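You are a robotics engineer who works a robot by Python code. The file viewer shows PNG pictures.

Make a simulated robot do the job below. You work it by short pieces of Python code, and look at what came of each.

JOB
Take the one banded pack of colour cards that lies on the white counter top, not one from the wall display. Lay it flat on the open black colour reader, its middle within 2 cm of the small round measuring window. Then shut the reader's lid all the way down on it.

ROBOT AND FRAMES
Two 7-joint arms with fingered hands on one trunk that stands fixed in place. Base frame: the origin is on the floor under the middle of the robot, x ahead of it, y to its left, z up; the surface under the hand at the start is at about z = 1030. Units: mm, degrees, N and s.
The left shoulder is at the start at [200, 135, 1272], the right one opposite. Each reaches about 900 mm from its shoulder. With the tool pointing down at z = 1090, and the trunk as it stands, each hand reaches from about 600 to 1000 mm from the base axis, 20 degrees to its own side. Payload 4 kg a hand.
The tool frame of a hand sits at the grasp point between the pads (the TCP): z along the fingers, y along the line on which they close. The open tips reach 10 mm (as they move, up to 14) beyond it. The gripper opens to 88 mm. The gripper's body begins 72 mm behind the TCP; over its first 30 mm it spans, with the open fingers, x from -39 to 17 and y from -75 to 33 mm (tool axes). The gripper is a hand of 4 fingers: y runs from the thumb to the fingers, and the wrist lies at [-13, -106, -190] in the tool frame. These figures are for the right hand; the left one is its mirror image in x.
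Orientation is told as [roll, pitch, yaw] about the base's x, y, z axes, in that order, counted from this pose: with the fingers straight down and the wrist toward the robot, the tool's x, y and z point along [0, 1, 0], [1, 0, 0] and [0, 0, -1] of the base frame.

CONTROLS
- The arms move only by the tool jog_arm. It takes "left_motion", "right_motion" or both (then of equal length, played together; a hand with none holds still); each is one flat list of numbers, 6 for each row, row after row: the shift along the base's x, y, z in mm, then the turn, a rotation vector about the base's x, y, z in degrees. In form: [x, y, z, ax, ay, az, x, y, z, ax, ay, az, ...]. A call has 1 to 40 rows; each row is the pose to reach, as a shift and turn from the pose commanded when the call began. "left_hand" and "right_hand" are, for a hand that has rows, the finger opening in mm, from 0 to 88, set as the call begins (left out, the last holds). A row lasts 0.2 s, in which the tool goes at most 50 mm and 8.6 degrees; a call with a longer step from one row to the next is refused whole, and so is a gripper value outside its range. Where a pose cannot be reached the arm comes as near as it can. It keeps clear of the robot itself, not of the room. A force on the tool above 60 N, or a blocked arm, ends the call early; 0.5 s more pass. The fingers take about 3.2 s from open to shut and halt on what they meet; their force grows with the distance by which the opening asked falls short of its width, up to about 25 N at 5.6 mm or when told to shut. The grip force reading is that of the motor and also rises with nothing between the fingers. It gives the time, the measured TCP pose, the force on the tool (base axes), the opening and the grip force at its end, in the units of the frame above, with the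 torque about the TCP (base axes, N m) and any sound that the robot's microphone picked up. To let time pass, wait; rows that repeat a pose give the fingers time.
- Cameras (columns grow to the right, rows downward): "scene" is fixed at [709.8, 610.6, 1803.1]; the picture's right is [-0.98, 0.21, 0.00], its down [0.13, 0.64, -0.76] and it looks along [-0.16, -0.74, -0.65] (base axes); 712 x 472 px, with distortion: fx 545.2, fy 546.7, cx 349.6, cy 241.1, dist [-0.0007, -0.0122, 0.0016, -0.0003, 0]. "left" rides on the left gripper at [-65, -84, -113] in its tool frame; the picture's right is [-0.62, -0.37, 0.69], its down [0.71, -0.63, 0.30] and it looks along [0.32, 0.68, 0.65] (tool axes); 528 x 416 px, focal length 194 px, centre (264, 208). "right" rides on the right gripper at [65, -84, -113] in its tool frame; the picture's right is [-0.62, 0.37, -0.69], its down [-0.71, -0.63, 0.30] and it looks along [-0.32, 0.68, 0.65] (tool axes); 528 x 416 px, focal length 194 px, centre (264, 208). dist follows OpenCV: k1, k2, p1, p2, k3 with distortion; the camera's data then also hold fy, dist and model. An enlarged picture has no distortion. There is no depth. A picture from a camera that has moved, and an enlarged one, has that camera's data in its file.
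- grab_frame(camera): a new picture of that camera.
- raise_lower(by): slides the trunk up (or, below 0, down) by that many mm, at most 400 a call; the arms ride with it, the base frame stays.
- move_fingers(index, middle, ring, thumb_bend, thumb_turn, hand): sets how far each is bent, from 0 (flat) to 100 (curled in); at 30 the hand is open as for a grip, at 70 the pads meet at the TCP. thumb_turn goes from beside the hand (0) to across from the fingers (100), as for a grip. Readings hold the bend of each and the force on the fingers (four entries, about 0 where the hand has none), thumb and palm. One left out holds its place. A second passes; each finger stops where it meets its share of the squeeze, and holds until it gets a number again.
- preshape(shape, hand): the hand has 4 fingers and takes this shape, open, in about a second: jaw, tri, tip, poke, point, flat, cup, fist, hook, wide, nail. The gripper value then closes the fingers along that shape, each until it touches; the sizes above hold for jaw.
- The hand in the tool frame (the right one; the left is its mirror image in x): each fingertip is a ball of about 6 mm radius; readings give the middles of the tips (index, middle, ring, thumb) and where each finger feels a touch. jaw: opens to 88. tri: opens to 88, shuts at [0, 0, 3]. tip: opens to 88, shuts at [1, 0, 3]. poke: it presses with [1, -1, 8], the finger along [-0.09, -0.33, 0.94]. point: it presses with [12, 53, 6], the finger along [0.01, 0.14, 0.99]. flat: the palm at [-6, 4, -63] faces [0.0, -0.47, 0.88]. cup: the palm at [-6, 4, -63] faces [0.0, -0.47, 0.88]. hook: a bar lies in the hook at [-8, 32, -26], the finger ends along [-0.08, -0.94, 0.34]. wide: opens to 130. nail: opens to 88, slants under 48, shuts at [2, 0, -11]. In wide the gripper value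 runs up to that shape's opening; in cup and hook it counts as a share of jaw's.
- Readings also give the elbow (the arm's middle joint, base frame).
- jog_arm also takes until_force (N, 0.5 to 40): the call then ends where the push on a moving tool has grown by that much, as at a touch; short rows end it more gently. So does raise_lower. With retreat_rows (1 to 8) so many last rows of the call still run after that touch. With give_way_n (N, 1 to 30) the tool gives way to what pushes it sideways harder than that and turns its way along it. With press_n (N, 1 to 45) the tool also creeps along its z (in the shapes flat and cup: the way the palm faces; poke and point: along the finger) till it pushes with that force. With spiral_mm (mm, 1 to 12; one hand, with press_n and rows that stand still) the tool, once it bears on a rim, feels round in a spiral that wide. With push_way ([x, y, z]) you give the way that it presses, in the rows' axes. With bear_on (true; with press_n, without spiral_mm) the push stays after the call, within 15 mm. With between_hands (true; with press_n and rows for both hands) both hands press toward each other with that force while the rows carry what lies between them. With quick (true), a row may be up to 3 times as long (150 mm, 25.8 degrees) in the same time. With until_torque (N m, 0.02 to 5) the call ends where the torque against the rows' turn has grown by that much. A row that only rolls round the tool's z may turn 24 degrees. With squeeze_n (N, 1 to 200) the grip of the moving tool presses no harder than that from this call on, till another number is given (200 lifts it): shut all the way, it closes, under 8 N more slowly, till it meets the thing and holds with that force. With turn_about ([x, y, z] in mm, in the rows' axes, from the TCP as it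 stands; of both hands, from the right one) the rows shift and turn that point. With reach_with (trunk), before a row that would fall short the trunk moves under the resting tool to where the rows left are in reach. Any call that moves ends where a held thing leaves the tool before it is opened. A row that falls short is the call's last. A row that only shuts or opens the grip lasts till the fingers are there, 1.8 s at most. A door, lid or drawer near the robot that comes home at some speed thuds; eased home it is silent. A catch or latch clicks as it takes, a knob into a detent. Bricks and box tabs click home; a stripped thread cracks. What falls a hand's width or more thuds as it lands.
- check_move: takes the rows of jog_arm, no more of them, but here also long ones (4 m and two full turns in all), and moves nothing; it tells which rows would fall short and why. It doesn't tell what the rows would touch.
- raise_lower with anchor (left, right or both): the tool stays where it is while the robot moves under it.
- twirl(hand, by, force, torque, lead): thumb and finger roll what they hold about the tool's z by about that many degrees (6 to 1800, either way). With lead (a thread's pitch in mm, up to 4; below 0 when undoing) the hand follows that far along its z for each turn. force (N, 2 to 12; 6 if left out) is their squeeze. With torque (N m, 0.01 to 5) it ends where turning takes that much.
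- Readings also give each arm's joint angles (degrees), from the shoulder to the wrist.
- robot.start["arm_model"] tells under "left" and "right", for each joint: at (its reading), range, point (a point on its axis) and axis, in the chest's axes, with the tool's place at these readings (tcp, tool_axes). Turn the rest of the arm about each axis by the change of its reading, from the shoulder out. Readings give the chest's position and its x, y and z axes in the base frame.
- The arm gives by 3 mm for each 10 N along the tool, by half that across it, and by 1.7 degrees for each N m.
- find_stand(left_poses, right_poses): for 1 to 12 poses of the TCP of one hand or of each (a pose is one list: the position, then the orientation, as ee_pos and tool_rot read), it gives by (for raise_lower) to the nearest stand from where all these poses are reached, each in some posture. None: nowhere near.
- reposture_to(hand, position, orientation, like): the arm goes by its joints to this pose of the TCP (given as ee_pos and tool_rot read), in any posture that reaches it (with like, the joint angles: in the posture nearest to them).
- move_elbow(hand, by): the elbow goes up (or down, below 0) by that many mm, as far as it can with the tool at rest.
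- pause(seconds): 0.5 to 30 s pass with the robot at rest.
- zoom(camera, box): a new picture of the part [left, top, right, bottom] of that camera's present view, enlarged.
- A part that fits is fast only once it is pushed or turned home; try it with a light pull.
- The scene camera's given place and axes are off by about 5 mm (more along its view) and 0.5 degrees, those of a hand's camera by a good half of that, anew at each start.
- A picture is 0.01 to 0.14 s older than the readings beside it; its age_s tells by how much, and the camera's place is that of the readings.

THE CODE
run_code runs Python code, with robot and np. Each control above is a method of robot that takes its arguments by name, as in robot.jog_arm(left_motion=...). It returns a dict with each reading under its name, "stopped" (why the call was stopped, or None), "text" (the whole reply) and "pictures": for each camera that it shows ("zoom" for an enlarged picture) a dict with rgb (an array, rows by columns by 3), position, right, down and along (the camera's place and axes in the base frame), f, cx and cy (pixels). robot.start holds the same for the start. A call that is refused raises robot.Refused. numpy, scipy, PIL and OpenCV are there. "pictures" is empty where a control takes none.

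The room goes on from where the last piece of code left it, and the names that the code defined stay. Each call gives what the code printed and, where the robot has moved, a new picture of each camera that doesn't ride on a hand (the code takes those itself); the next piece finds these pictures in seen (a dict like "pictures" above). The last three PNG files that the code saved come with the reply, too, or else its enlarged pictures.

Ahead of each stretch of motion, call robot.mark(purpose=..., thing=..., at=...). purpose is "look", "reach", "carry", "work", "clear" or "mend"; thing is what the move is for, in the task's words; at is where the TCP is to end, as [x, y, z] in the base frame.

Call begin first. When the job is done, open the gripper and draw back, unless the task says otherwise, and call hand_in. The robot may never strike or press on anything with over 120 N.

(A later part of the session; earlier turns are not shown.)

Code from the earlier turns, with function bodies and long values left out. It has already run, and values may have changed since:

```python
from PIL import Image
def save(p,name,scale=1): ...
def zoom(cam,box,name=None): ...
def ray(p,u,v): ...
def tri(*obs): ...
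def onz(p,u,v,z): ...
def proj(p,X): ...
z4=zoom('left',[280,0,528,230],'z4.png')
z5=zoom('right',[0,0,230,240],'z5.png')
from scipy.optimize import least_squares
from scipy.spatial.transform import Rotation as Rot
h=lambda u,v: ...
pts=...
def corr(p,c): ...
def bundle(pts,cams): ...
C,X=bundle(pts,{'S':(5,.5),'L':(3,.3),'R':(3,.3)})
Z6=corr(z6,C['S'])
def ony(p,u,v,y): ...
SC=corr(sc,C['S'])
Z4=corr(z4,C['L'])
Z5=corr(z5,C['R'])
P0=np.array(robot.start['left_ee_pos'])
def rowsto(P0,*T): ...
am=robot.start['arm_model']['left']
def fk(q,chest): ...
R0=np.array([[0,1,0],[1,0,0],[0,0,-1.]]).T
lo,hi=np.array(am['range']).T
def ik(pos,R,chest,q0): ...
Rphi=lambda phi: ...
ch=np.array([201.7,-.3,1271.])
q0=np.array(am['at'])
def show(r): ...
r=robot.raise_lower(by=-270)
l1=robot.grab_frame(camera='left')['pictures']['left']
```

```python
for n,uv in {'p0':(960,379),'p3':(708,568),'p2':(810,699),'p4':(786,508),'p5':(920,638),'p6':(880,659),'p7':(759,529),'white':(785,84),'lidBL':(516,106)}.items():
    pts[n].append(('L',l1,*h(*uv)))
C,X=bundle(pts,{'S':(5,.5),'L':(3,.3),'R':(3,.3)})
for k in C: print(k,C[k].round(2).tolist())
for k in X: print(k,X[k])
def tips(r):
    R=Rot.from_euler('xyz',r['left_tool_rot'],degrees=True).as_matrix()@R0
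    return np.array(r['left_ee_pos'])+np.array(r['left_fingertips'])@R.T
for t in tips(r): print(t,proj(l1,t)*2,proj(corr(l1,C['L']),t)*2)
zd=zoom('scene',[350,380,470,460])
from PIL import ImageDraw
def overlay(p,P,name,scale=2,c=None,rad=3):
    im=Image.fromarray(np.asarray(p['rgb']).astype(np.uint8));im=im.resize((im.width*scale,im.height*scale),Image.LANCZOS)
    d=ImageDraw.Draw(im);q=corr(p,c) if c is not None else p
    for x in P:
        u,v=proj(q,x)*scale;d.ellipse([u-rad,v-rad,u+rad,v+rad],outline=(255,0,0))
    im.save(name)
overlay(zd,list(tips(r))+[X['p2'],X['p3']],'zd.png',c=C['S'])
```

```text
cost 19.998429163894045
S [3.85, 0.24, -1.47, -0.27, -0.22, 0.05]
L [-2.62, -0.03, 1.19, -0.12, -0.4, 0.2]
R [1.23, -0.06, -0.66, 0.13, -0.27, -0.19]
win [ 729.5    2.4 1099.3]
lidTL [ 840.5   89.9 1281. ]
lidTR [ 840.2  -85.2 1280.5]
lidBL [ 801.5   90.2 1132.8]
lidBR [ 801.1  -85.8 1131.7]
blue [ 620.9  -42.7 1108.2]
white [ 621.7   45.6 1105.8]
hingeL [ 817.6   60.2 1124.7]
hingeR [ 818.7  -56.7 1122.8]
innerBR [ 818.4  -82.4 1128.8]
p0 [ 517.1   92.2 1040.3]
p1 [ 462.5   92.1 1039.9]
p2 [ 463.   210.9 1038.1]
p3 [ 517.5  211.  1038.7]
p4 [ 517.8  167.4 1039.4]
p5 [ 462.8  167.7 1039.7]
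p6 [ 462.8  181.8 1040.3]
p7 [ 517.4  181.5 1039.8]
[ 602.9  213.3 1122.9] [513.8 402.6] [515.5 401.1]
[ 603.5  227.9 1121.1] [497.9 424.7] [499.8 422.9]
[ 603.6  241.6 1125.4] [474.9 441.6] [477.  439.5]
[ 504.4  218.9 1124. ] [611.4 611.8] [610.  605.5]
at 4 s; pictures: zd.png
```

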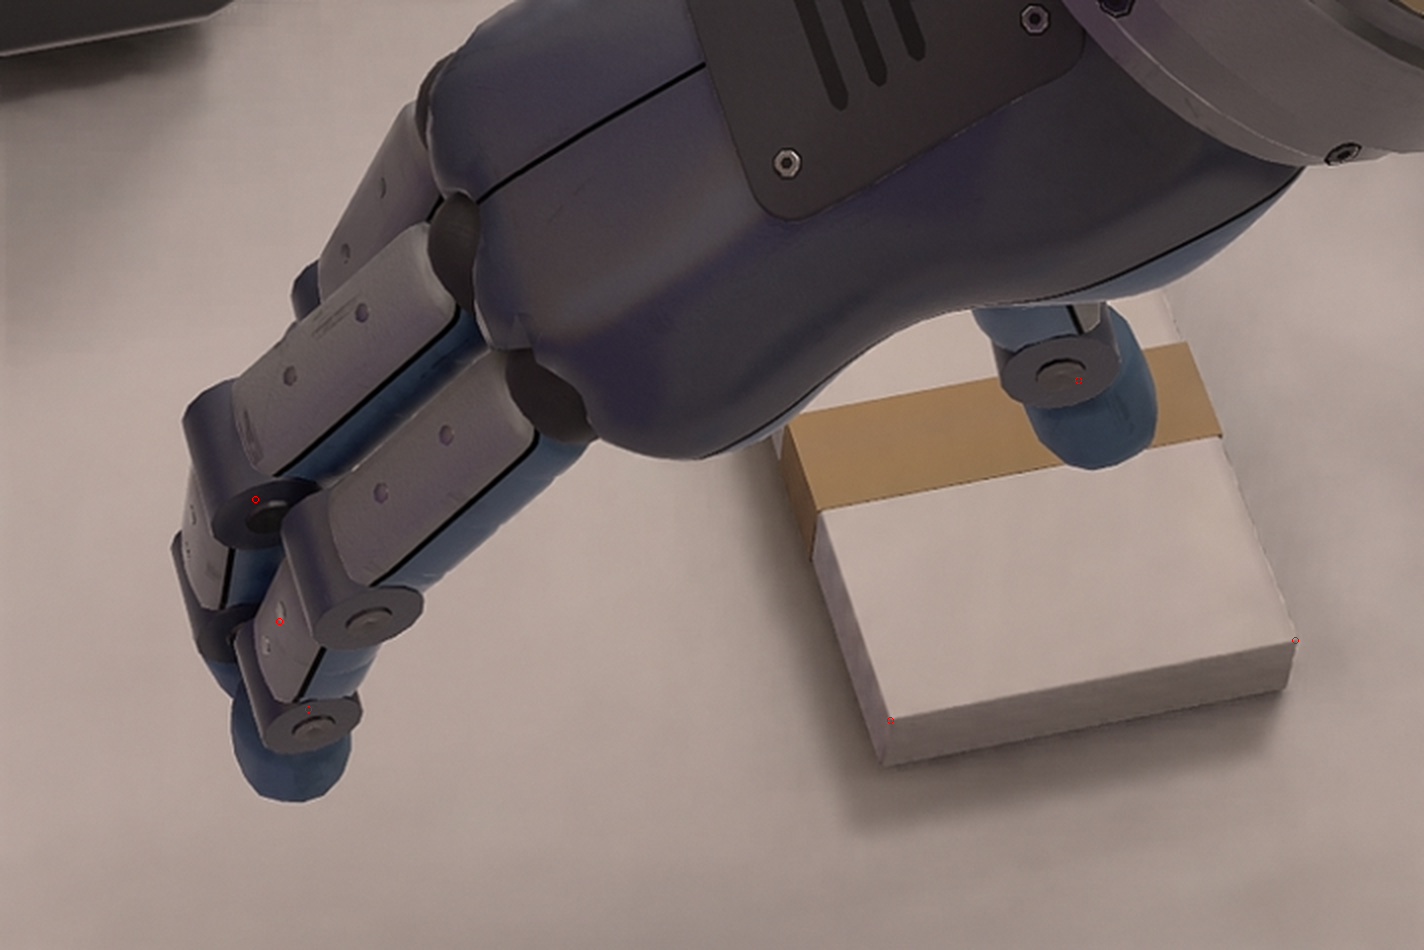

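```python
T=tips(r)
known=[('S',zd,*h(291,745),T[2],4.),('S',zd,*h(1093,405),T[3],4.),('L',l1,*h(513,403),T[0],1.),('L',l1,*h(610,614),T[3],1.5)]
def bundle(pts,cams,known=()):
    names=list(pts);cn=list(cams)
    X0=np.array([tri(*[o[1:] for o in pts[n]])[0] for n in names])
    def res(x):
        C=dict(zip(cn,x[:6*len(cn)].reshape(-1,6)));X=x[6*len(cn):].reshape(-1,3);r=[]
        for n,P in zip(names,X):
            for c,p,u,v in pts[n]: r+=list((proj(corr(p,C[c]),P)-[u,v])/1.0)
        for c,p,u,v,P,s in known: r+=list((proj(corr(p,C[c]),P)-[u,v])/s)
        for c in cn: r+=list(C[c][:3]/cams[c][0])+list(C[c][3:]/cams[c][1])
        return np.array(r)
    s=least_squares(res,np.r_[np.zeros(6*len(cn)),X0.ravel()])
    C=dict(zip(cn,s.x[:6*len(cn)].reshape(-1,6)));X=dict(zip(names,s.x[6*len(cn):].reshape(-1,3)))
    print('cost',s.cost)
    return C,X
CAM={'S':(5,.5),'L':(3,.3),'R':(3,.3)}
C,X=bundle(pts,CAM,known)
for k in C: print(k,C[k].round(2).tolist())
for k in X: print(k,X[k])
pc=np.mean([X['p%d'%i] for i in range(4)],0);print(pc)
P0=np.array(r['left_ee_pos'])
print(robot.check_move(left_motion=rowsto(P0,[490,147,1075],[490,147,1043]))['text'])
```

```text
cost 26.863908093217887
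S [0.9, -3.33, -2.4, -0.28, -0.33, 0.13]
L [-2.15, -1.96, 1.81, -0.13, -0.37, 0.19]
R [1.21, -0.35, -0.55, 0.08, -0.3, -0.16]
win [ 728.7    1.  1101.2]
lidTL [ 838.9   88.1 1282.2]
lidTR [ 838.8  -86.1 1281.9]
lidBL [ 800.3   88.4 1134.4]
lidBR [ 800.1  -86.9 1133.5]
blue [ 620.6  -44.  1110. ]
white [ 621.4   44.  1107.3]
hingeL [ 816.4   58.5 1126.7]
hingeR [ 817.5  -57.9 1124.9]
innerBR [ 817.4  -83.6 1130.6]
p0 [ 517.2   90.4 1042.4]
p1 [ 462.8   90.3 1041.9]
p2 [ 463.3  208.6 1040.3]
p3 [ 517.5  208.8 1040.9]
p4 [ 517.8  165.3 1041.6]
p5 [ 463.1  165.6 1041.9]
p6 [ 463.1  179.7 1042.5]
p7 [ 517.5  179.4 1042. ]
[ 490.2  149.5 1041.4]
every row is in reach
left fingertips at the last pose, as now bent (base frame): [[537.0, 142.0, 1041.0], [538.0, 156.0, 1040.0], [538.0, 170.0, 1043.0], [438.0, 147.0, 1042.0]]
at 4 s; pictures: scene
```

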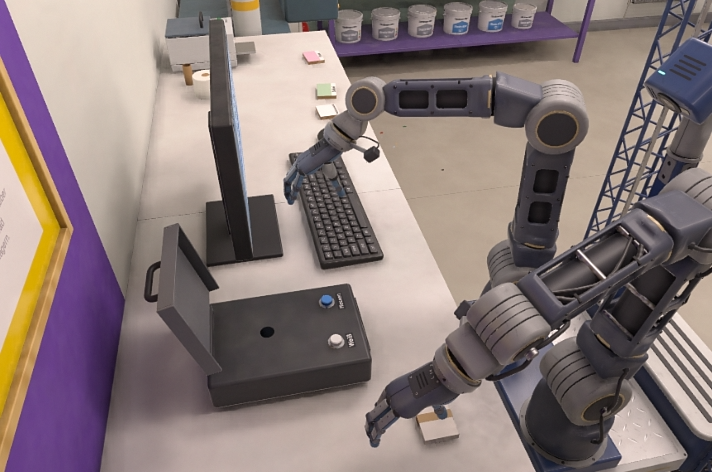

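```python
def ease(n):
    t=np.arange(1,n+1)/n;return t*t*(3-2*t)
def bez(ctrl,s):
    P=[np.array(c,float) for c in ctrl]
    while len(P)>1: P=[a*(1-s)+b*s for a,b in zip(P[:-1],P[1:])]
    return P[0]
def flat(rows): return [float(a) for a in np.array(rows).ravel()]
P0=np.array(r['left_ee_pos'])
rows=[np.r_[bez([P0,[490,148,1105],[490,148,1062]],s)-P0,0,0,0] for s in ease(7)]
robot.mark(purpose='reach',thing='banded pack of colour cards',at=[490,148,1043])
r=robot.jog_arm(left_motion=flat(rows),left_hand=70);show(r)
l2=robot.grab_frame(camera='left')['pictures']['left']
overlay(l2,list(tips(r))+[X['p%d'%i] for i in range(8)],'l2.png',c=C['L'])
print(tips(r))
```

```text
stopped None
t 6.2
left_ee_pos [486.4, 148.2, 1062.5]
left_tool_rot [0.0, 0.0, 0.0]
left_force [-0.6, -0.5, -1.2]
left_ft_torque [-0.01, 0.03, 0.0]
left_finger_gap 67.6
left_finger_force 0.1
left_finger forces [0.0, 0.0, 0.0, 0.1, 0.0, 0.0]
left_fingertips [[-4.6, 41.1, 3.0], [8.9, 40.8, 2.3], [23.0, 41.8, -0.4], [-0.1, -41.9, 2.0]]
left_joint angles [4.3, -26.3, -2.7, 138.7, 5.9, 31.0, -11.1]
chest position [200.6, -0.6, 1001.1]
right_ee_pos [603.7, -261.6, 1172.5]
* left joints allow a turn about the tool's z of [220.0, -10.0]
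[[ 527.5  143.6 1059.5]
 [ 527.2  157.1 1060.2]
 [ 528.2  171.2 1062.9]
 [ 444.5  148.1 1060.5]]
at 6 s; pictures: scene, l2.png
```

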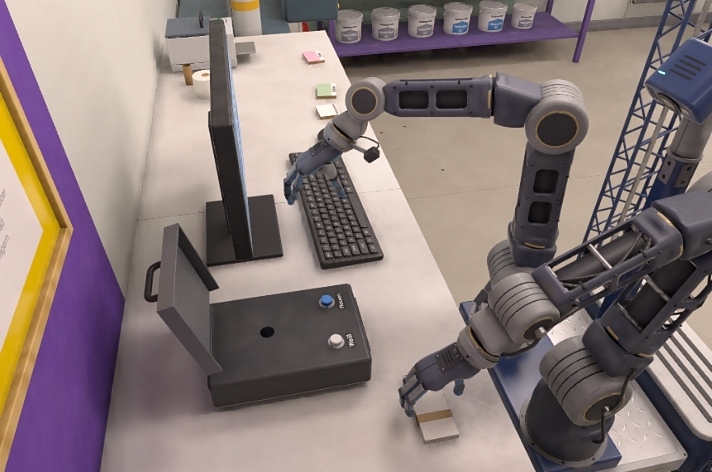

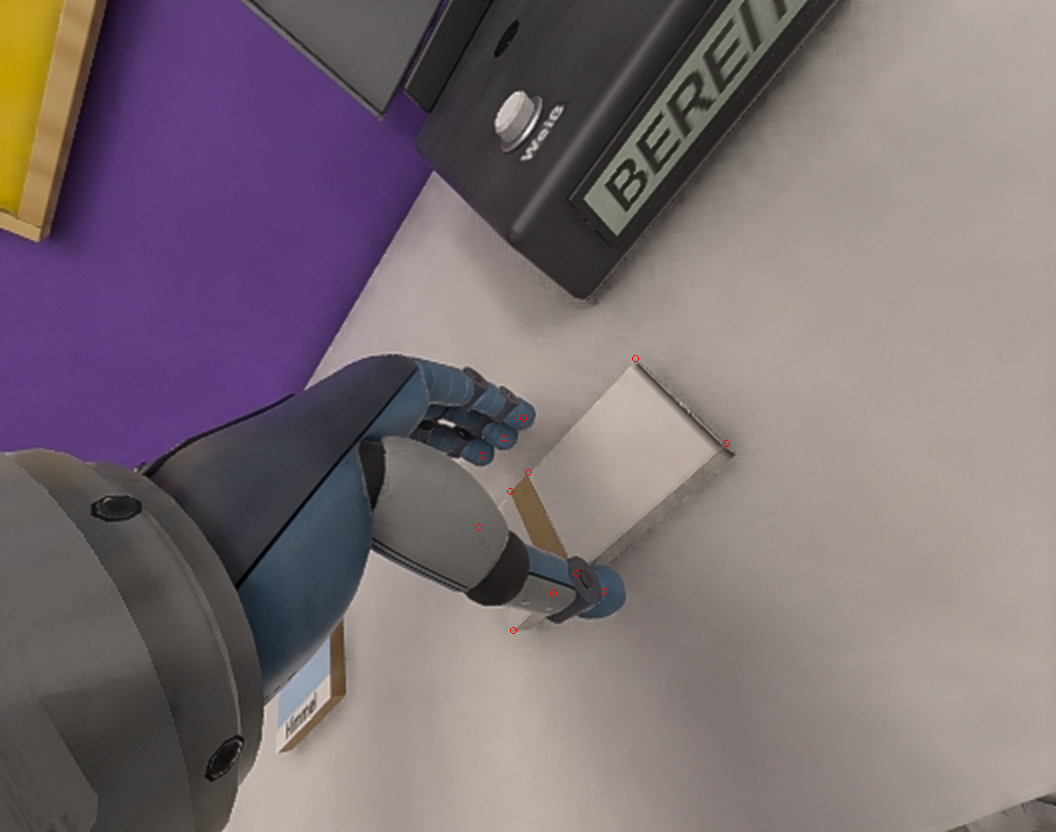

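```python
rows=[[1.5,0,-5,0,0,0],[3,0,-10,0,0,0],[3,0,-15,0,0,0],[3,0,-19,0,0,0],[3,0,-21.5,0,0,0]]
r=robot.jog_arm(left_motion=flat(rows),until_force=4);show(r)
l3=robot.grab_frame(camera='left')['pictures']['left']
ze=zoom('left',[210,165,380,330]);overlay(ze,list(tips(r))+[X['p%d'%i] for i in range(8)],'ze.png',c=C['L'])
zf=zoom('scene',[380,360,490,450]);save(zf,'zf.png',2)
print(tips(r))
```

```text
stopped None
t 7.6
left_ee_pos [492.0, 147.5, 1042.0]
left_tool_rot [0.0, 0.0, 0.0]
left_force [0.8, -0.8, 0.2]
left_ft_torque [-0.02, 0.02, -0.02]
left_finger_gap 67.6
left_finger_force 0.0
left_finger forces [0.0, 0.0, 0.1, 0.0, 0.0, 0.1]
left_fingertips [[-4.6, 41.1, 3.0], [8.9, 40.8, 2.3], [23.0, 41.8, -0.4], [-0.1, -41.9, 2.0]]
left_joint angles [3.6, -24.4, -3.0, 141.4, 6.4, 26.4, -11.6]
chest position [200.7, -0.6, 1001.1]
right_ee_pos [603.8, -261.6, 1172.5]
* left joints allow a turn about the tool's z of [230.0, -10.0]
[[ 533.1  142.9 1039. ]
 [ 532.8  156.4 1039.7]
 [ 533.8  170.5 1042.4]
 [ 450.1  147.4 1040. ]]
at 8 s; pictures: scene, ze.png, zf.png
```

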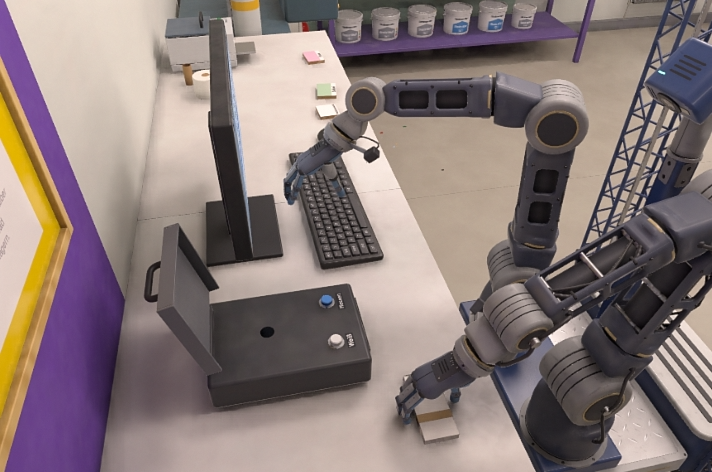

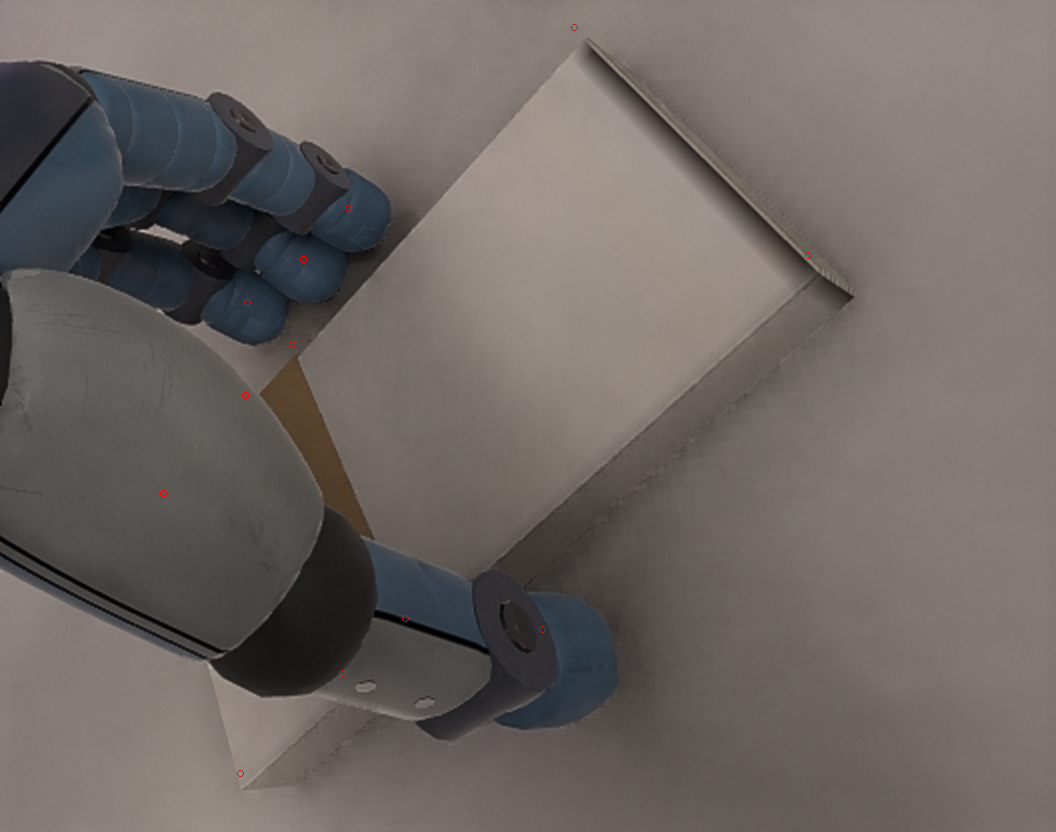

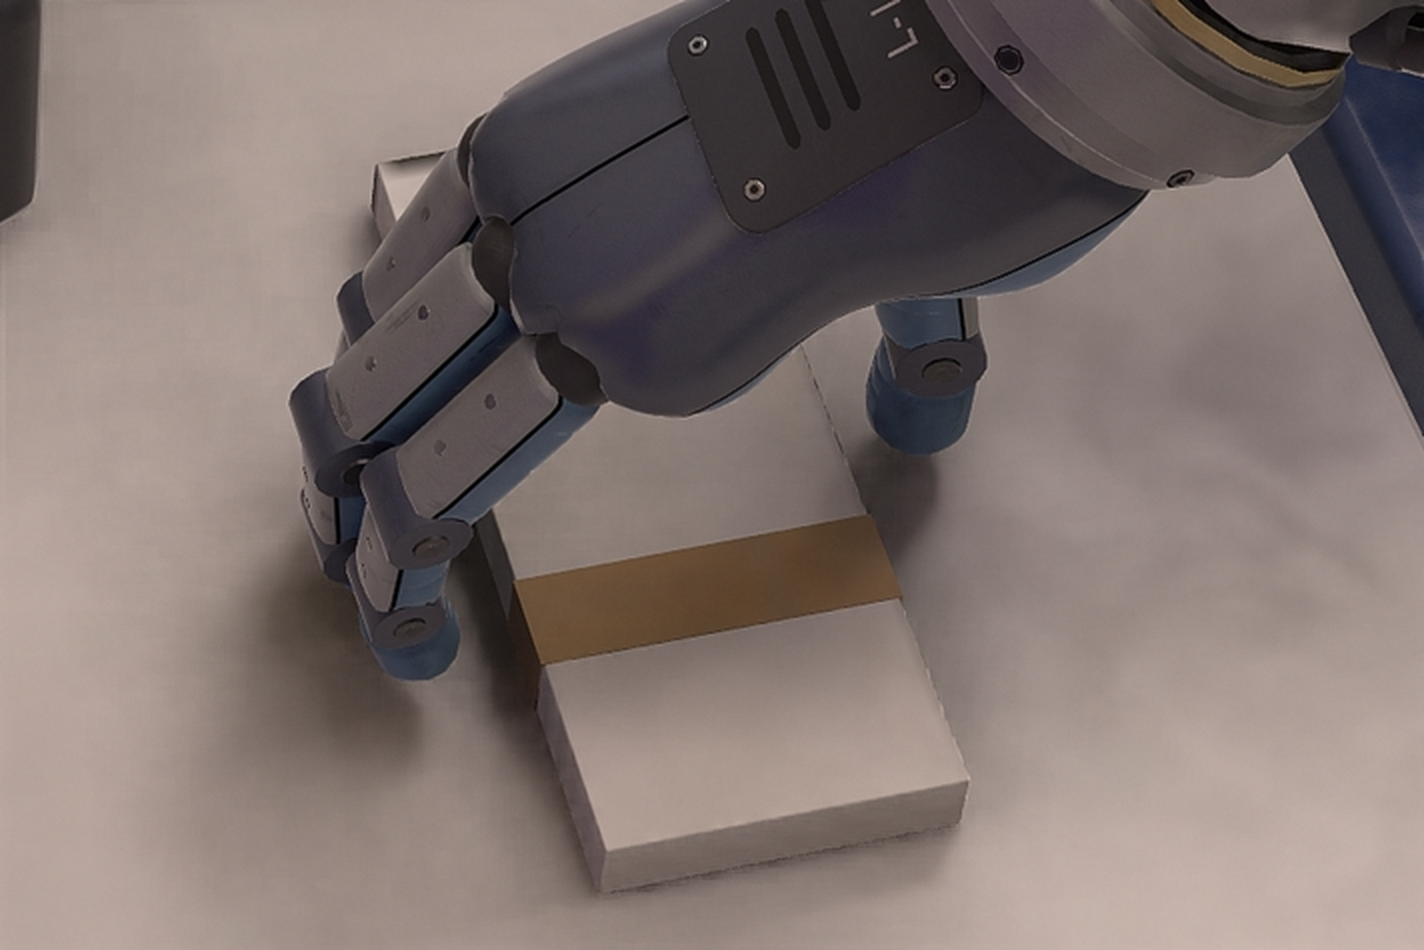

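```python
for n,uv in {'p0':(589,39),'p1':(823,268),'p2':(243,788),'p4':(297,356)}.items(): pts[n].append(('L',ze,*h(*uv)))
for n,uv in {'p0':(639,361),'p4':(527,474),'white':(511,114),'lidBL':(382,120),'win':(506,39)}.items(): pts[n].append(('L',l2,*h(*uv)))
T=tips(r)
known+=[('L',ze,*h(350,211),T[0],2.),('L',ze,*h(307,264),T[1],2.),('L',ze,*h(250,306),T[2],2.),('L',ze,*h(548,655),T[3],4.),('S',zf,*h(414,633),T[2],4.),('S',zf,*h(918,403),T[3],4.)]
C,X=bundle(pts,CAM,known)
for k in C: print(k,C[k].round(2).tolist())
for k in X: print(k,X[k])
pc=np.mean([X['p%d'%i] for i in range(4)],0);print(pc)
def onx(p,u,v,x):
    o,d=ray(p,u,v);return (o+d*(x-o[0])/d[0]).round(1)
print(onx(corr(ze,C['L']),*h(854,296),X['p1'][0]))
```

```text
cost 52.37361453028401
S [0.33, -4.6, 0.95, -0.11, -0.5, -0.03]
L [-1.88, -1.91, 2.6, -0.08, -0.28, -0.23]
R [0.19, -2.28, -0.23, -0.01, -0.23, -0.35]
win [ 728.6   -1.4 1099.1]
lidTL [ 839.1   85.2 1281.4]
lidTR [ 838.4  -89.4 1281.1]
lidBL [ 800.9   85.8 1132.2]
lidBR [ 799.9  -90.1 1131.4]
blue [ 619.9  -46.2 1107.6]
white [ 620.7   43.4 1107.1]
hingeL [ 816.8   55.9 1124.8]
hingeR [ 817.3  -61.  1123.1]
innerBR [ 817.5  -87.3 1128.1]
p0 [ 516.7   89.8 1040. ]
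p1 [ 462.    90.1 1039.9]
p2 [ 463.1  209.6 1040.1]
p3 [ 517.6  209.2 1040.3]
p4 [ 517.6  165.7 1040.8]
p5 [ 462.8  166.2 1041.1]
p6 [ 462.9  180.3 1041.7]
p7 [ 517.4  179.7 1041.2]
[ 489.8  149.7 1040.1]
[ 462.    90.7 1028.4]
at 8 s; pictures: none, as the robot has not moved
```

```python
r=robot.jog_arm(left_motion=flat([[-1.2,0,-1.7,0,0,0],[-2.2,0,-3.2,0,0,0]]),until_force=3);print(r['stopped'],r['left_ee_pos'],r['left_force'],r['left_finger forces'])
r=robot.jog_arm(left_motion=[0,0,0,0,0,0],left_hand=0,squeeze_n=10);show(r);print(tips(r))
ze2=zoom('left',[210,165,380,330]);save(ze2,'ze.png',2)
zf2=zoom('scene',[380,360,490,450]);save(zf2,'zf.png',2)
```

```text
None [489.6, 148.3, 1039.5] [1.0, 0.3, 3.6] [0.0, 2.8, 0.0, 0.0, 0.0, 0.0]
stopped None
t 10.2
left_ee_pos [489.4, 148.4, 1039.6]
left_tool_rot [0.1, 0.0, 0.1]
left_force [1.0, -0.9, 3.2]
left_ft_torque [-0.02, -0.12, 0.0]
left_finger_gap 50.1
left_finger_force 10.0
left_finger forces [7.0, 4.8, 1.5, 0.0, 9.4, 0.1]
left_fingertips [[-5.3, 31.6, 4.1], [9.6, 31.5, 2.8], [22.5, 30.9, -0.2], [-1.5, -32.1, 2.9]]
left_joint angles [3.5, -24.7, -3.3, 142.1, 6.5, 25.8, -11.9]
chest position [200.6, -0.6, 1001.2]
right_ee_pos [605.3, -261.4, 1172.3]
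* left_mean force [0.33, -0.04, 2.98]
* left_touch [[-5.6, 29.1, 4.1], [7.8, 27.5, 5.8], [22.6, 25.8, -0.1], [-1.1, -28.3, 3.8]]
* right_mean force [0.09, 0.1, 0.02]
* left joints allow a turn about the tool's z of [230.0, -10.0]
[[ 521.   143.2 1035.5]
 [ 520.9  158.1 1036.8]
 [ 520.3  171.  1039.8]
 [ 457.3  146.8 1036.7]]
at 10 s; pictures: scene, ze.png, zf.png
```

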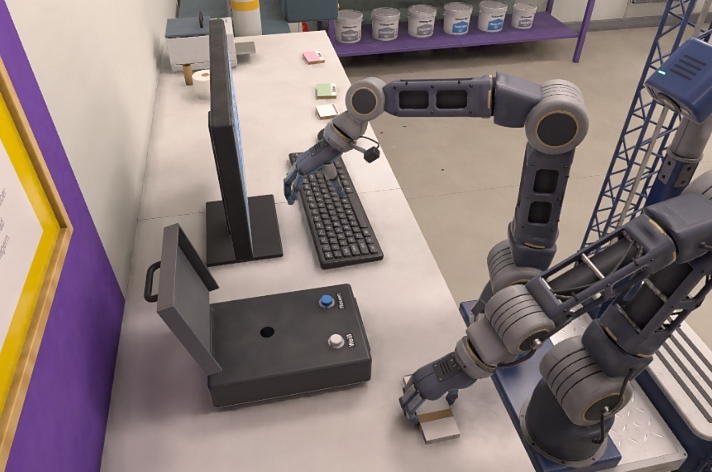

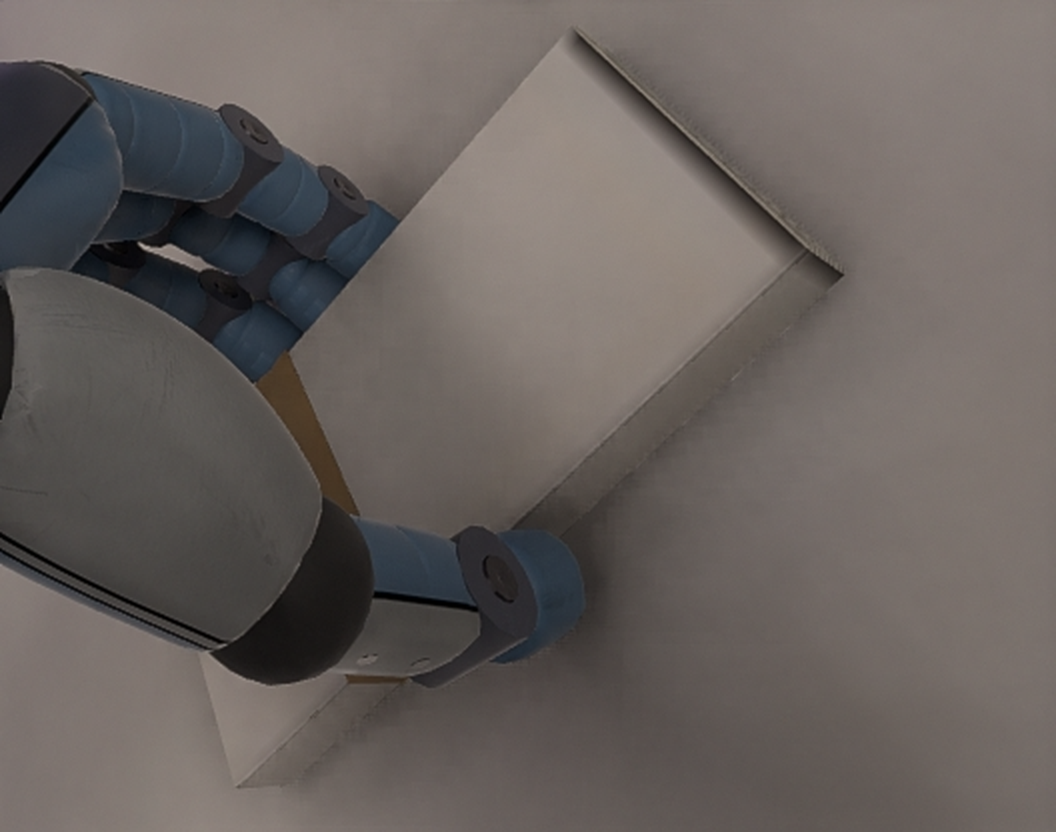

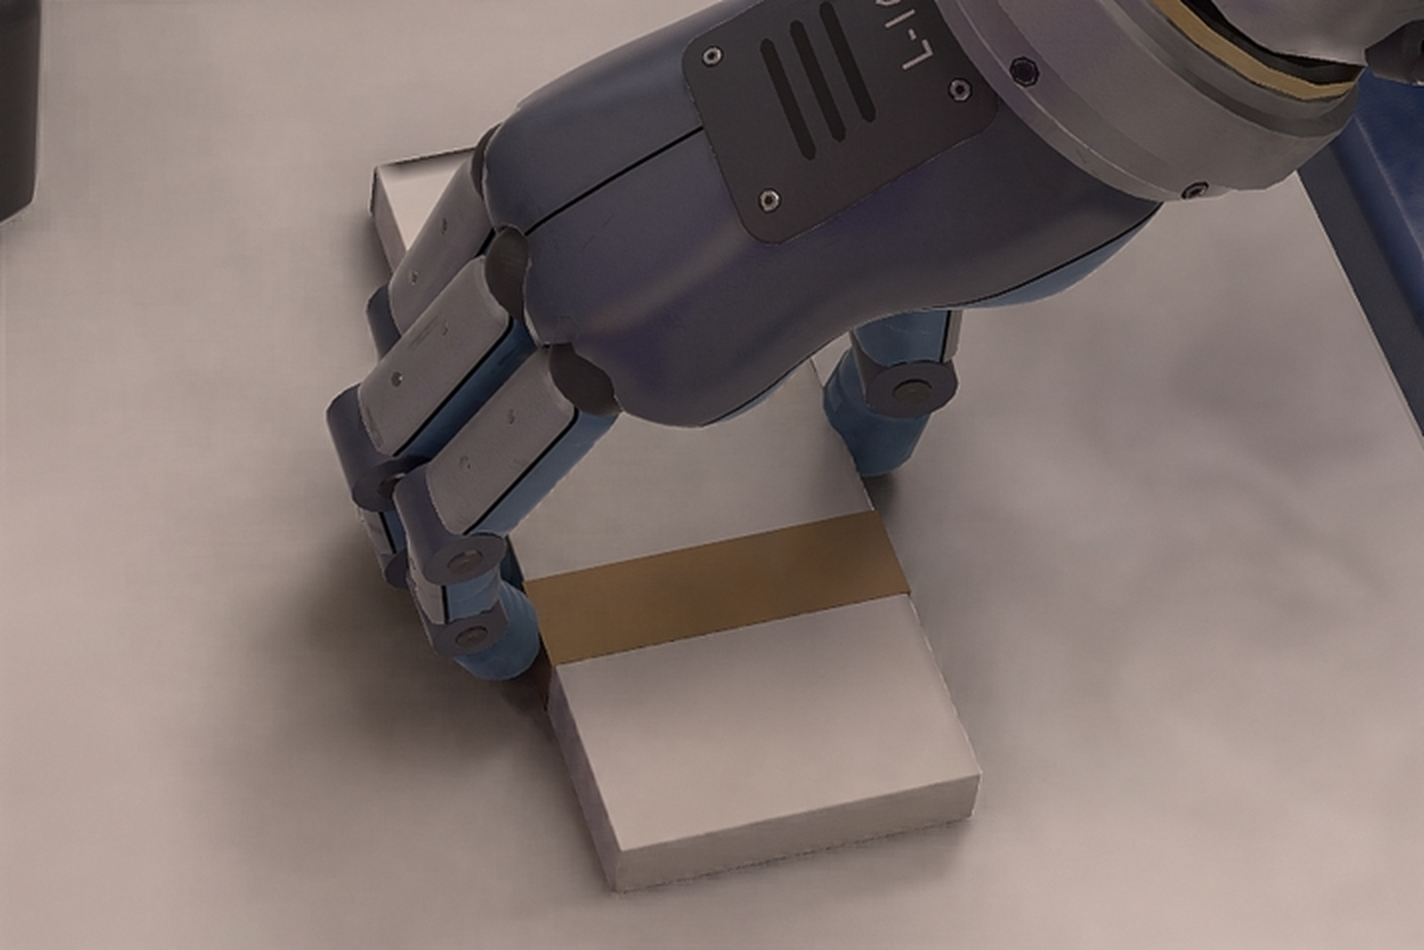

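```python
robot.mark(purpose='carry',thing='banded pack of colour cards',at=[729,-2,1110])
r=robot.raise_lower(by=105);show(r)
ze3=zoom('left',[210,165,380,330]);save(ze3,'ze.png',2)
l4=robot.grab_frame(camera='left')['pictures']['left'];overlay(l4,[X[k] for k in X if k[0]!='p'],'l4.png',c=C['L'])
```

```text
stopped None
t 12.1
left_ee_pos [489.5, 148.5, 1142.1]
left_tool_rot [0.0, 0.0, 0.0]
left_force [0.5, -0.5, -0.1]
left_ft_torque [-0.01, 0.0, 0.04]
left_finger_gap 49.5
left_finger_force 10.1
left_finger forces [5.3, 3.2, 1.9, 0.1, 10.1, 0.1]
left_fingertips [[-5.3, 31.6, 4.1], [9.6, 31.5, 2.8], [22.5, 30.9, -0.2], [0.3, -32.0, 2.2]]
left_joint angles [3.9, -24.4, -2.9, 142.3, 6.9, 25.5, -12.2]
chest position [201.1, 0.1, 1106.2]
right_ee_pos [604.5, -261.1, 1276.0]
* left_touch [[-4.3, 26.7, 4.1], [9.4, 27.4, 2.8], [22.8, 27.3, -1.0], [-0.4, -28.1, 2.0]]
at 12 s; pictures: scene, ze.png, l4.png
```

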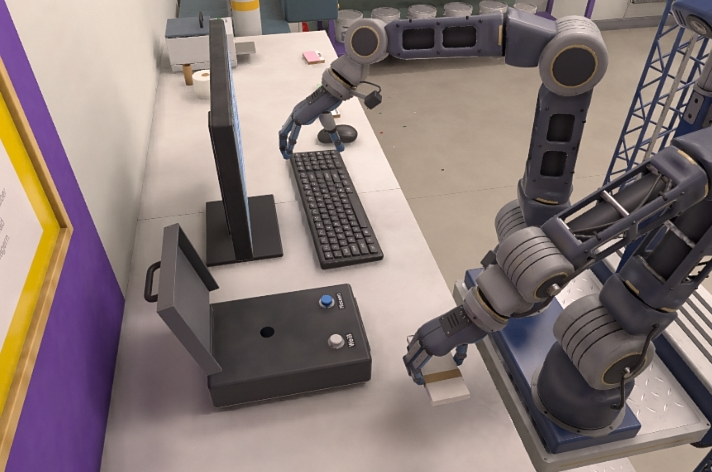

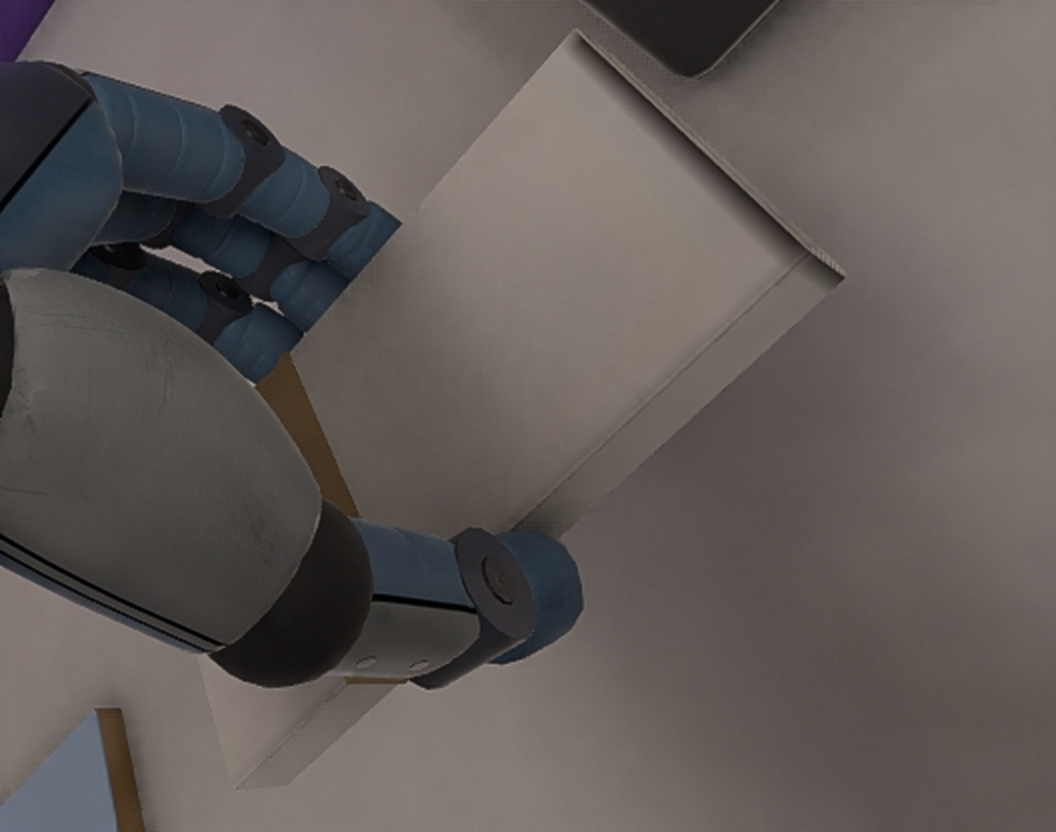

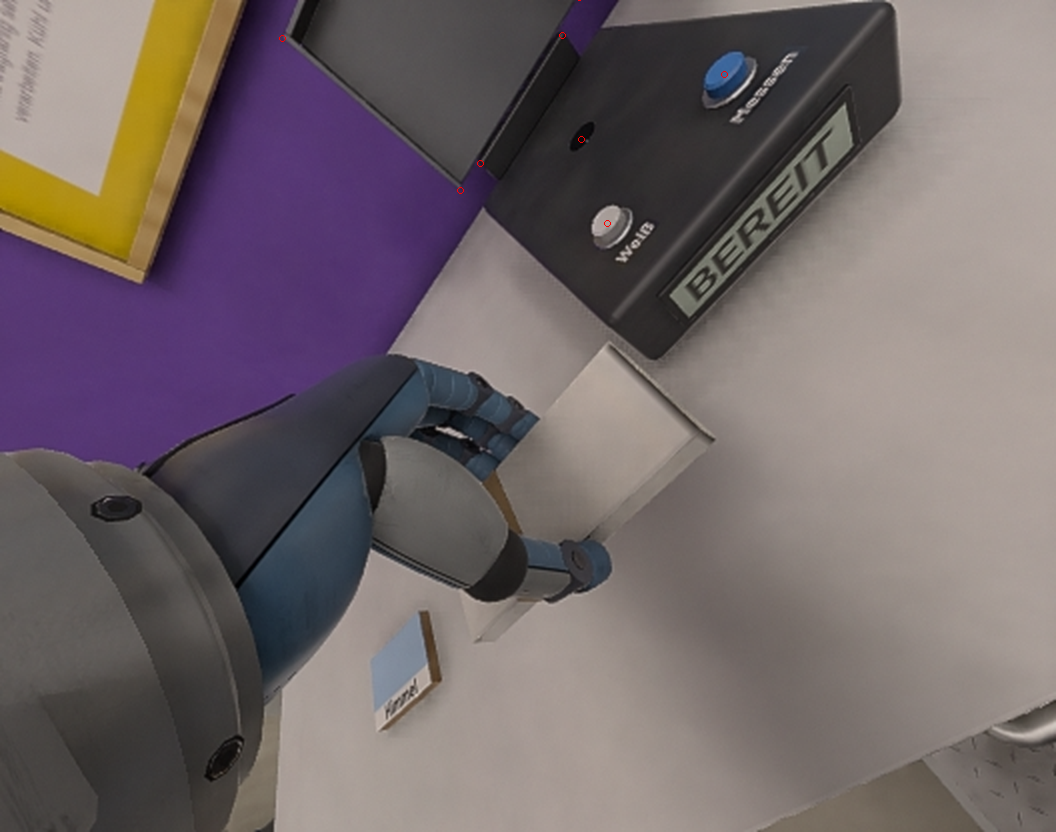

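```python
P0=np.array(r['left_ee_pos'])
rows=[np.r_[bez([P0,[570,90,1158],[722,2,1165],[729,-2,1124]],s)-P0,0,0,-1.2*s] for s in ease(13)]
print(np.linalg.norm(np.diff(np.array(rows)[:,:3],axis=0),axis=1))
t=robot.check_move(left_motion=flat(rows))['text'];print(t)
if 'every row' in t:
    r=robot.jog_arm(left_motion=flat(rows));show(r)
    l5=robot.grab_frame(camera='left')['pictures']['left'];overlay(l5,[X[k] for k in X if k[0]!='p'],'l5.png',c=C['L'])
    zg=zoom('scene',[135,210,385,420]);save(zg,'zg.png',2)
```

```text
[14.9 24.2 32.4 38.4 41.  39.5 34.2 26.2 17.8 10.8  6.   2.1]
every row is in reach
left fingertips at the last pose, as now bent (base frame): [[760.0, -8.0, 1121.0], [760.0, 6.0, 1122.0], [760.0, 20.0, 1125.0], [697.0, -2.0, 1123.0]]
stopped None
t 15.0
left_ee_pos [728.1, -3.7, 1124.3]
left_tool_rot [0.1, 0.3, -1.0]
left_force [-0.2, -0.2, -1.6]
left_ft_torque [0.0, -0.01, 0.0]
left_finger_gap 49.1
left_finger_force 9.8
left_finger forces [5.3, 3.2, 1.9, 0.1, 10.1, 0.0]
left_fingertips [[-5.3, 31.6, 4.1], [9.6, 31.5, 2.8], [22.5, 30.9, -0.2], [0.3, -32.0, 2.2]]
left_joint angles [1.2, 18.3, 21.8, 101.9, -35.3, 29.4, 42.7]
chest position [201.5, 0.0, 1106.2]
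right_ee_pos [604.4, -261.2, 1276.5]
* left_touch [[-4.5, 27.6, 4.2], [9.0, 27.5, 2.6], [23.3, 27.5, -0.2], [-0.5, -27.8, 1.7]]
* left joints allow a turn about the tool's z of [150.0, -120.0]
at 15 s; pictures: scene, l5.png, zg.png
```

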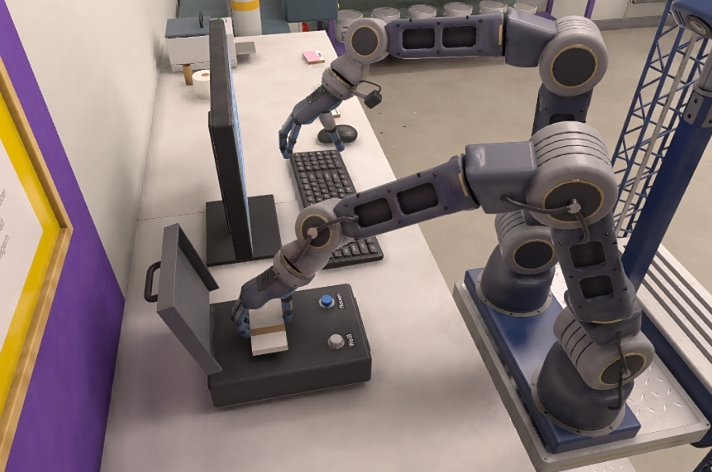

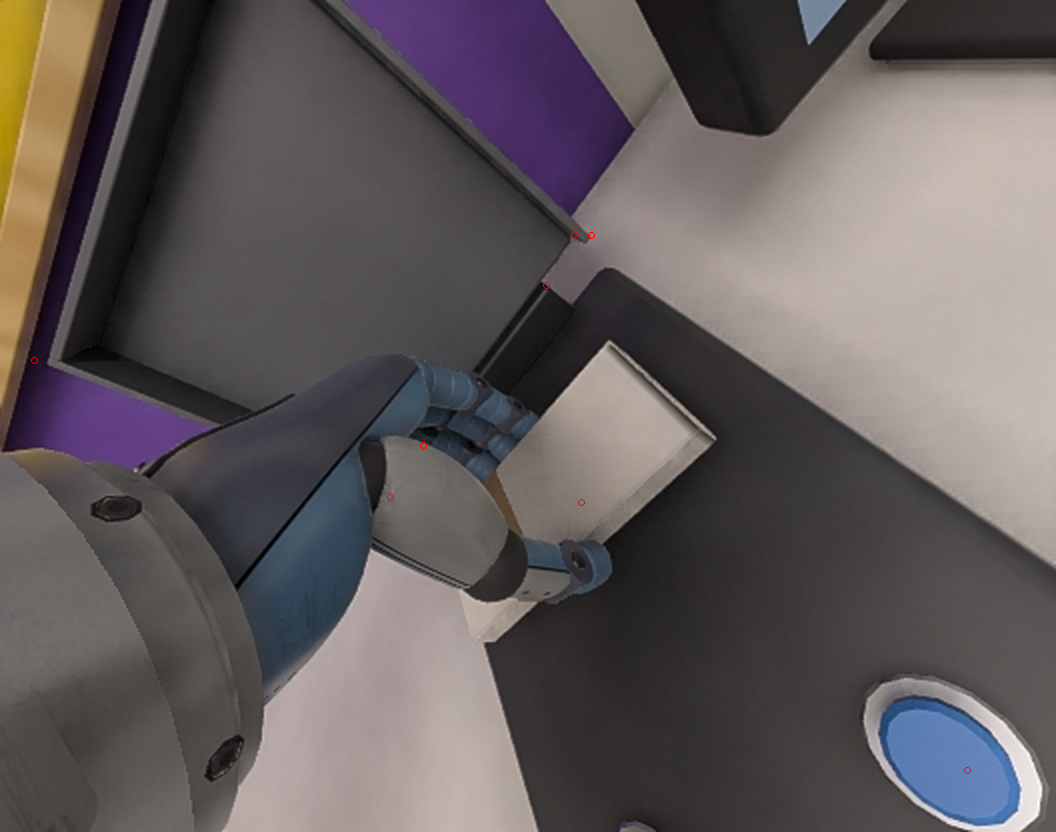

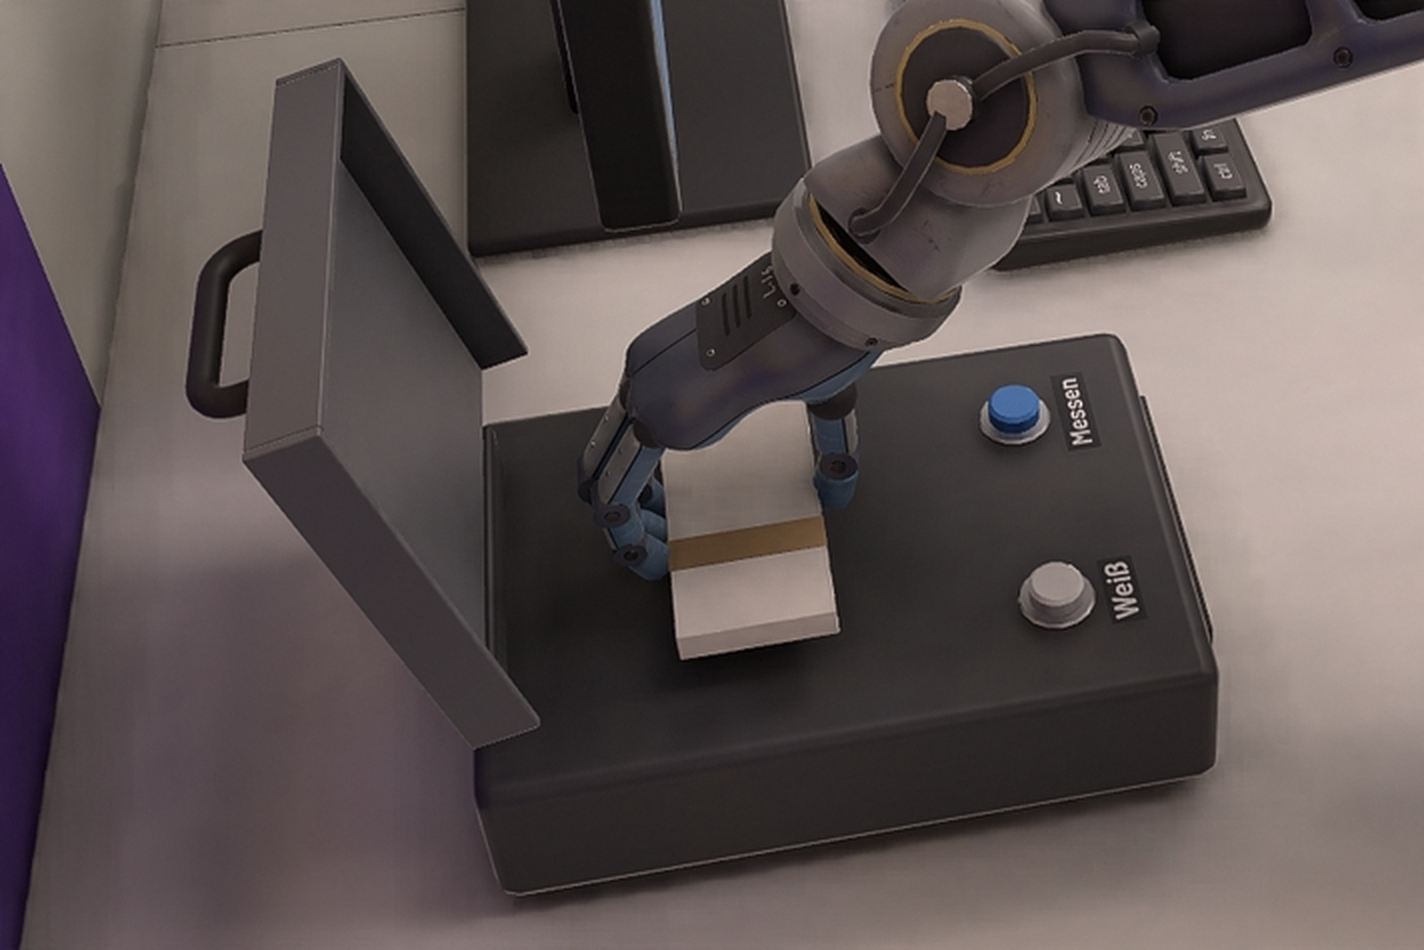

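```python
for n,uv in {'lidTL':(48,363),'lidBR':(588,241),'innerBR':(571,239),'hingeR':(545,282),'blue':(950,763)}.items(): pts[n].append(('L',l5,*h(*uv)))
for n,uv in {'lidTL':(284,37),'lidBL':(462,188),'win':(582,136),'blue':(724,72),'white':(606,221)}.items(): pts[n].append(('L',l4,*h(*uv)))
C,X=bundle(pts,CAM,known)
for k in C: print(k,C[k].round(2).tolist())
for k in X: print(k,X[k])
ZG=corr(zg,C['S'])
a=onz(ZG,*h(677,636),1125.5);b=onz(ZG,*h(838,611),1125.5);print(a,b,(a+b)/2-[0,60,0])
```

```text
cost 67.24691673991393
S [1.99, -3.42, 1.3, -0.08, -0.22, 0.27]
L [-1.55, -3.0, 2.94, 0.0, -0.22, 0.17]
R [2.23, -1.78, -1.32, 0.02, -0.23, -0.29]
win [ 730.1   -0.6 1098.8]
lidTL [ 841.2   86.5 1279.8]
lidTR [ 841.2  -88.3 1279.9]
lidBL [ 802.2   86.9 1131.4]
lidBR [ 801.9  -88.3 1130.7]
blue [ 621.6  -45.8 1107.7]
white [ 621.7   43.8 1107.3]
hingeL [ 819.1   57.4 1123.1]
hingeR [ 819.7  -60.2 1122.8]
innerBR [ 819.3  -85.1 1127.6]
p0 [ 517.    89.7 1040.1]
p1 [ 462.2   89.6 1040. ]
p2 [ 462.6  209.1 1040.4]
p3 [ 517.2  209.  1040.2]
p4 [ 517.4  165.6 1040.9]
p5 [ 462.6  165.6 1041.2]
p6 [ 462.6  179.7 1041.8]
p7 [ 517.2  179.5 1041.2]
[ 755.6   55.3 1125.5] [ 700.4   55.8 1125.5] [ 728.    -4.5 1125.5]
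at 15 s; pictures: none, as the robot has not moved
```

```python
robot.mark(purpose='carry',thing='banded pack of colour cards',at=[730,-1,1109])
rows=[[1,1.5,-4.5,0,0,0],[2,3,-9,0,0,0],[2,3,-12,0,0,0],[2,3,-14,0,0,0],[2,3,-15.5,0,0,0],[2,3,-16.7,0,0,0],[2,3,-18,0,0,0],[2,3,-19,0,0,0]]
r=robot.jog_arm(left_motion=flat(rows),until_force=3);show(r)
zg2=zoom('scene',[215,280,325,370]);save(zg2,'zg.png',2)
```

```text
stopped stopped in row 8 (left hand): the force on the tool changed by as much as was asked; the commanded pose now lies on the row's line, as far along as the tool got
t 17.4
left_ee_pos [731.1, -0.1, 1108.1]
left_tool_rot [0.0, 0.2, -1.0]
left_force [-0.4, -1.1, 1.2]
left_ft_torque [-0.03, -0.02, 0.03]
left_finger_gap 49.1
left_finger_force 10.0
left_finger forces [5.7, 4.0, 1.7, 0.1, 10.1, 0.0]
left_fingertips [[-5.3, 31.6, 4.1], [9.6, 31.5, 2.8], [22.5, 30.9, -0.2], [0.3, -32.0, 2.2]]
left_joint angles [0.1, 19.5, 19.9, 103.3, -37.5, 26.7, 44.8]
chest position [201.4, 0.0, 1106.2]
right_ee_pos [604.5, -261.2, 1276.4]
* left_touch [[-4.8, 26.5, 4.2], [8.8, 27.0, 4.9], [23.2, 26.6, 0.5], [0.2, -27.9, 2.4]]
* left joints allow a turn about the tool's z of [150.0, -130.0]
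* stopped in row 8 (left hand) the force on the tool changed by as much as was asked; the commanded pose now lies on the row's line, as far along as the tool got
at 17 s; pictures: scene, zg.png
```

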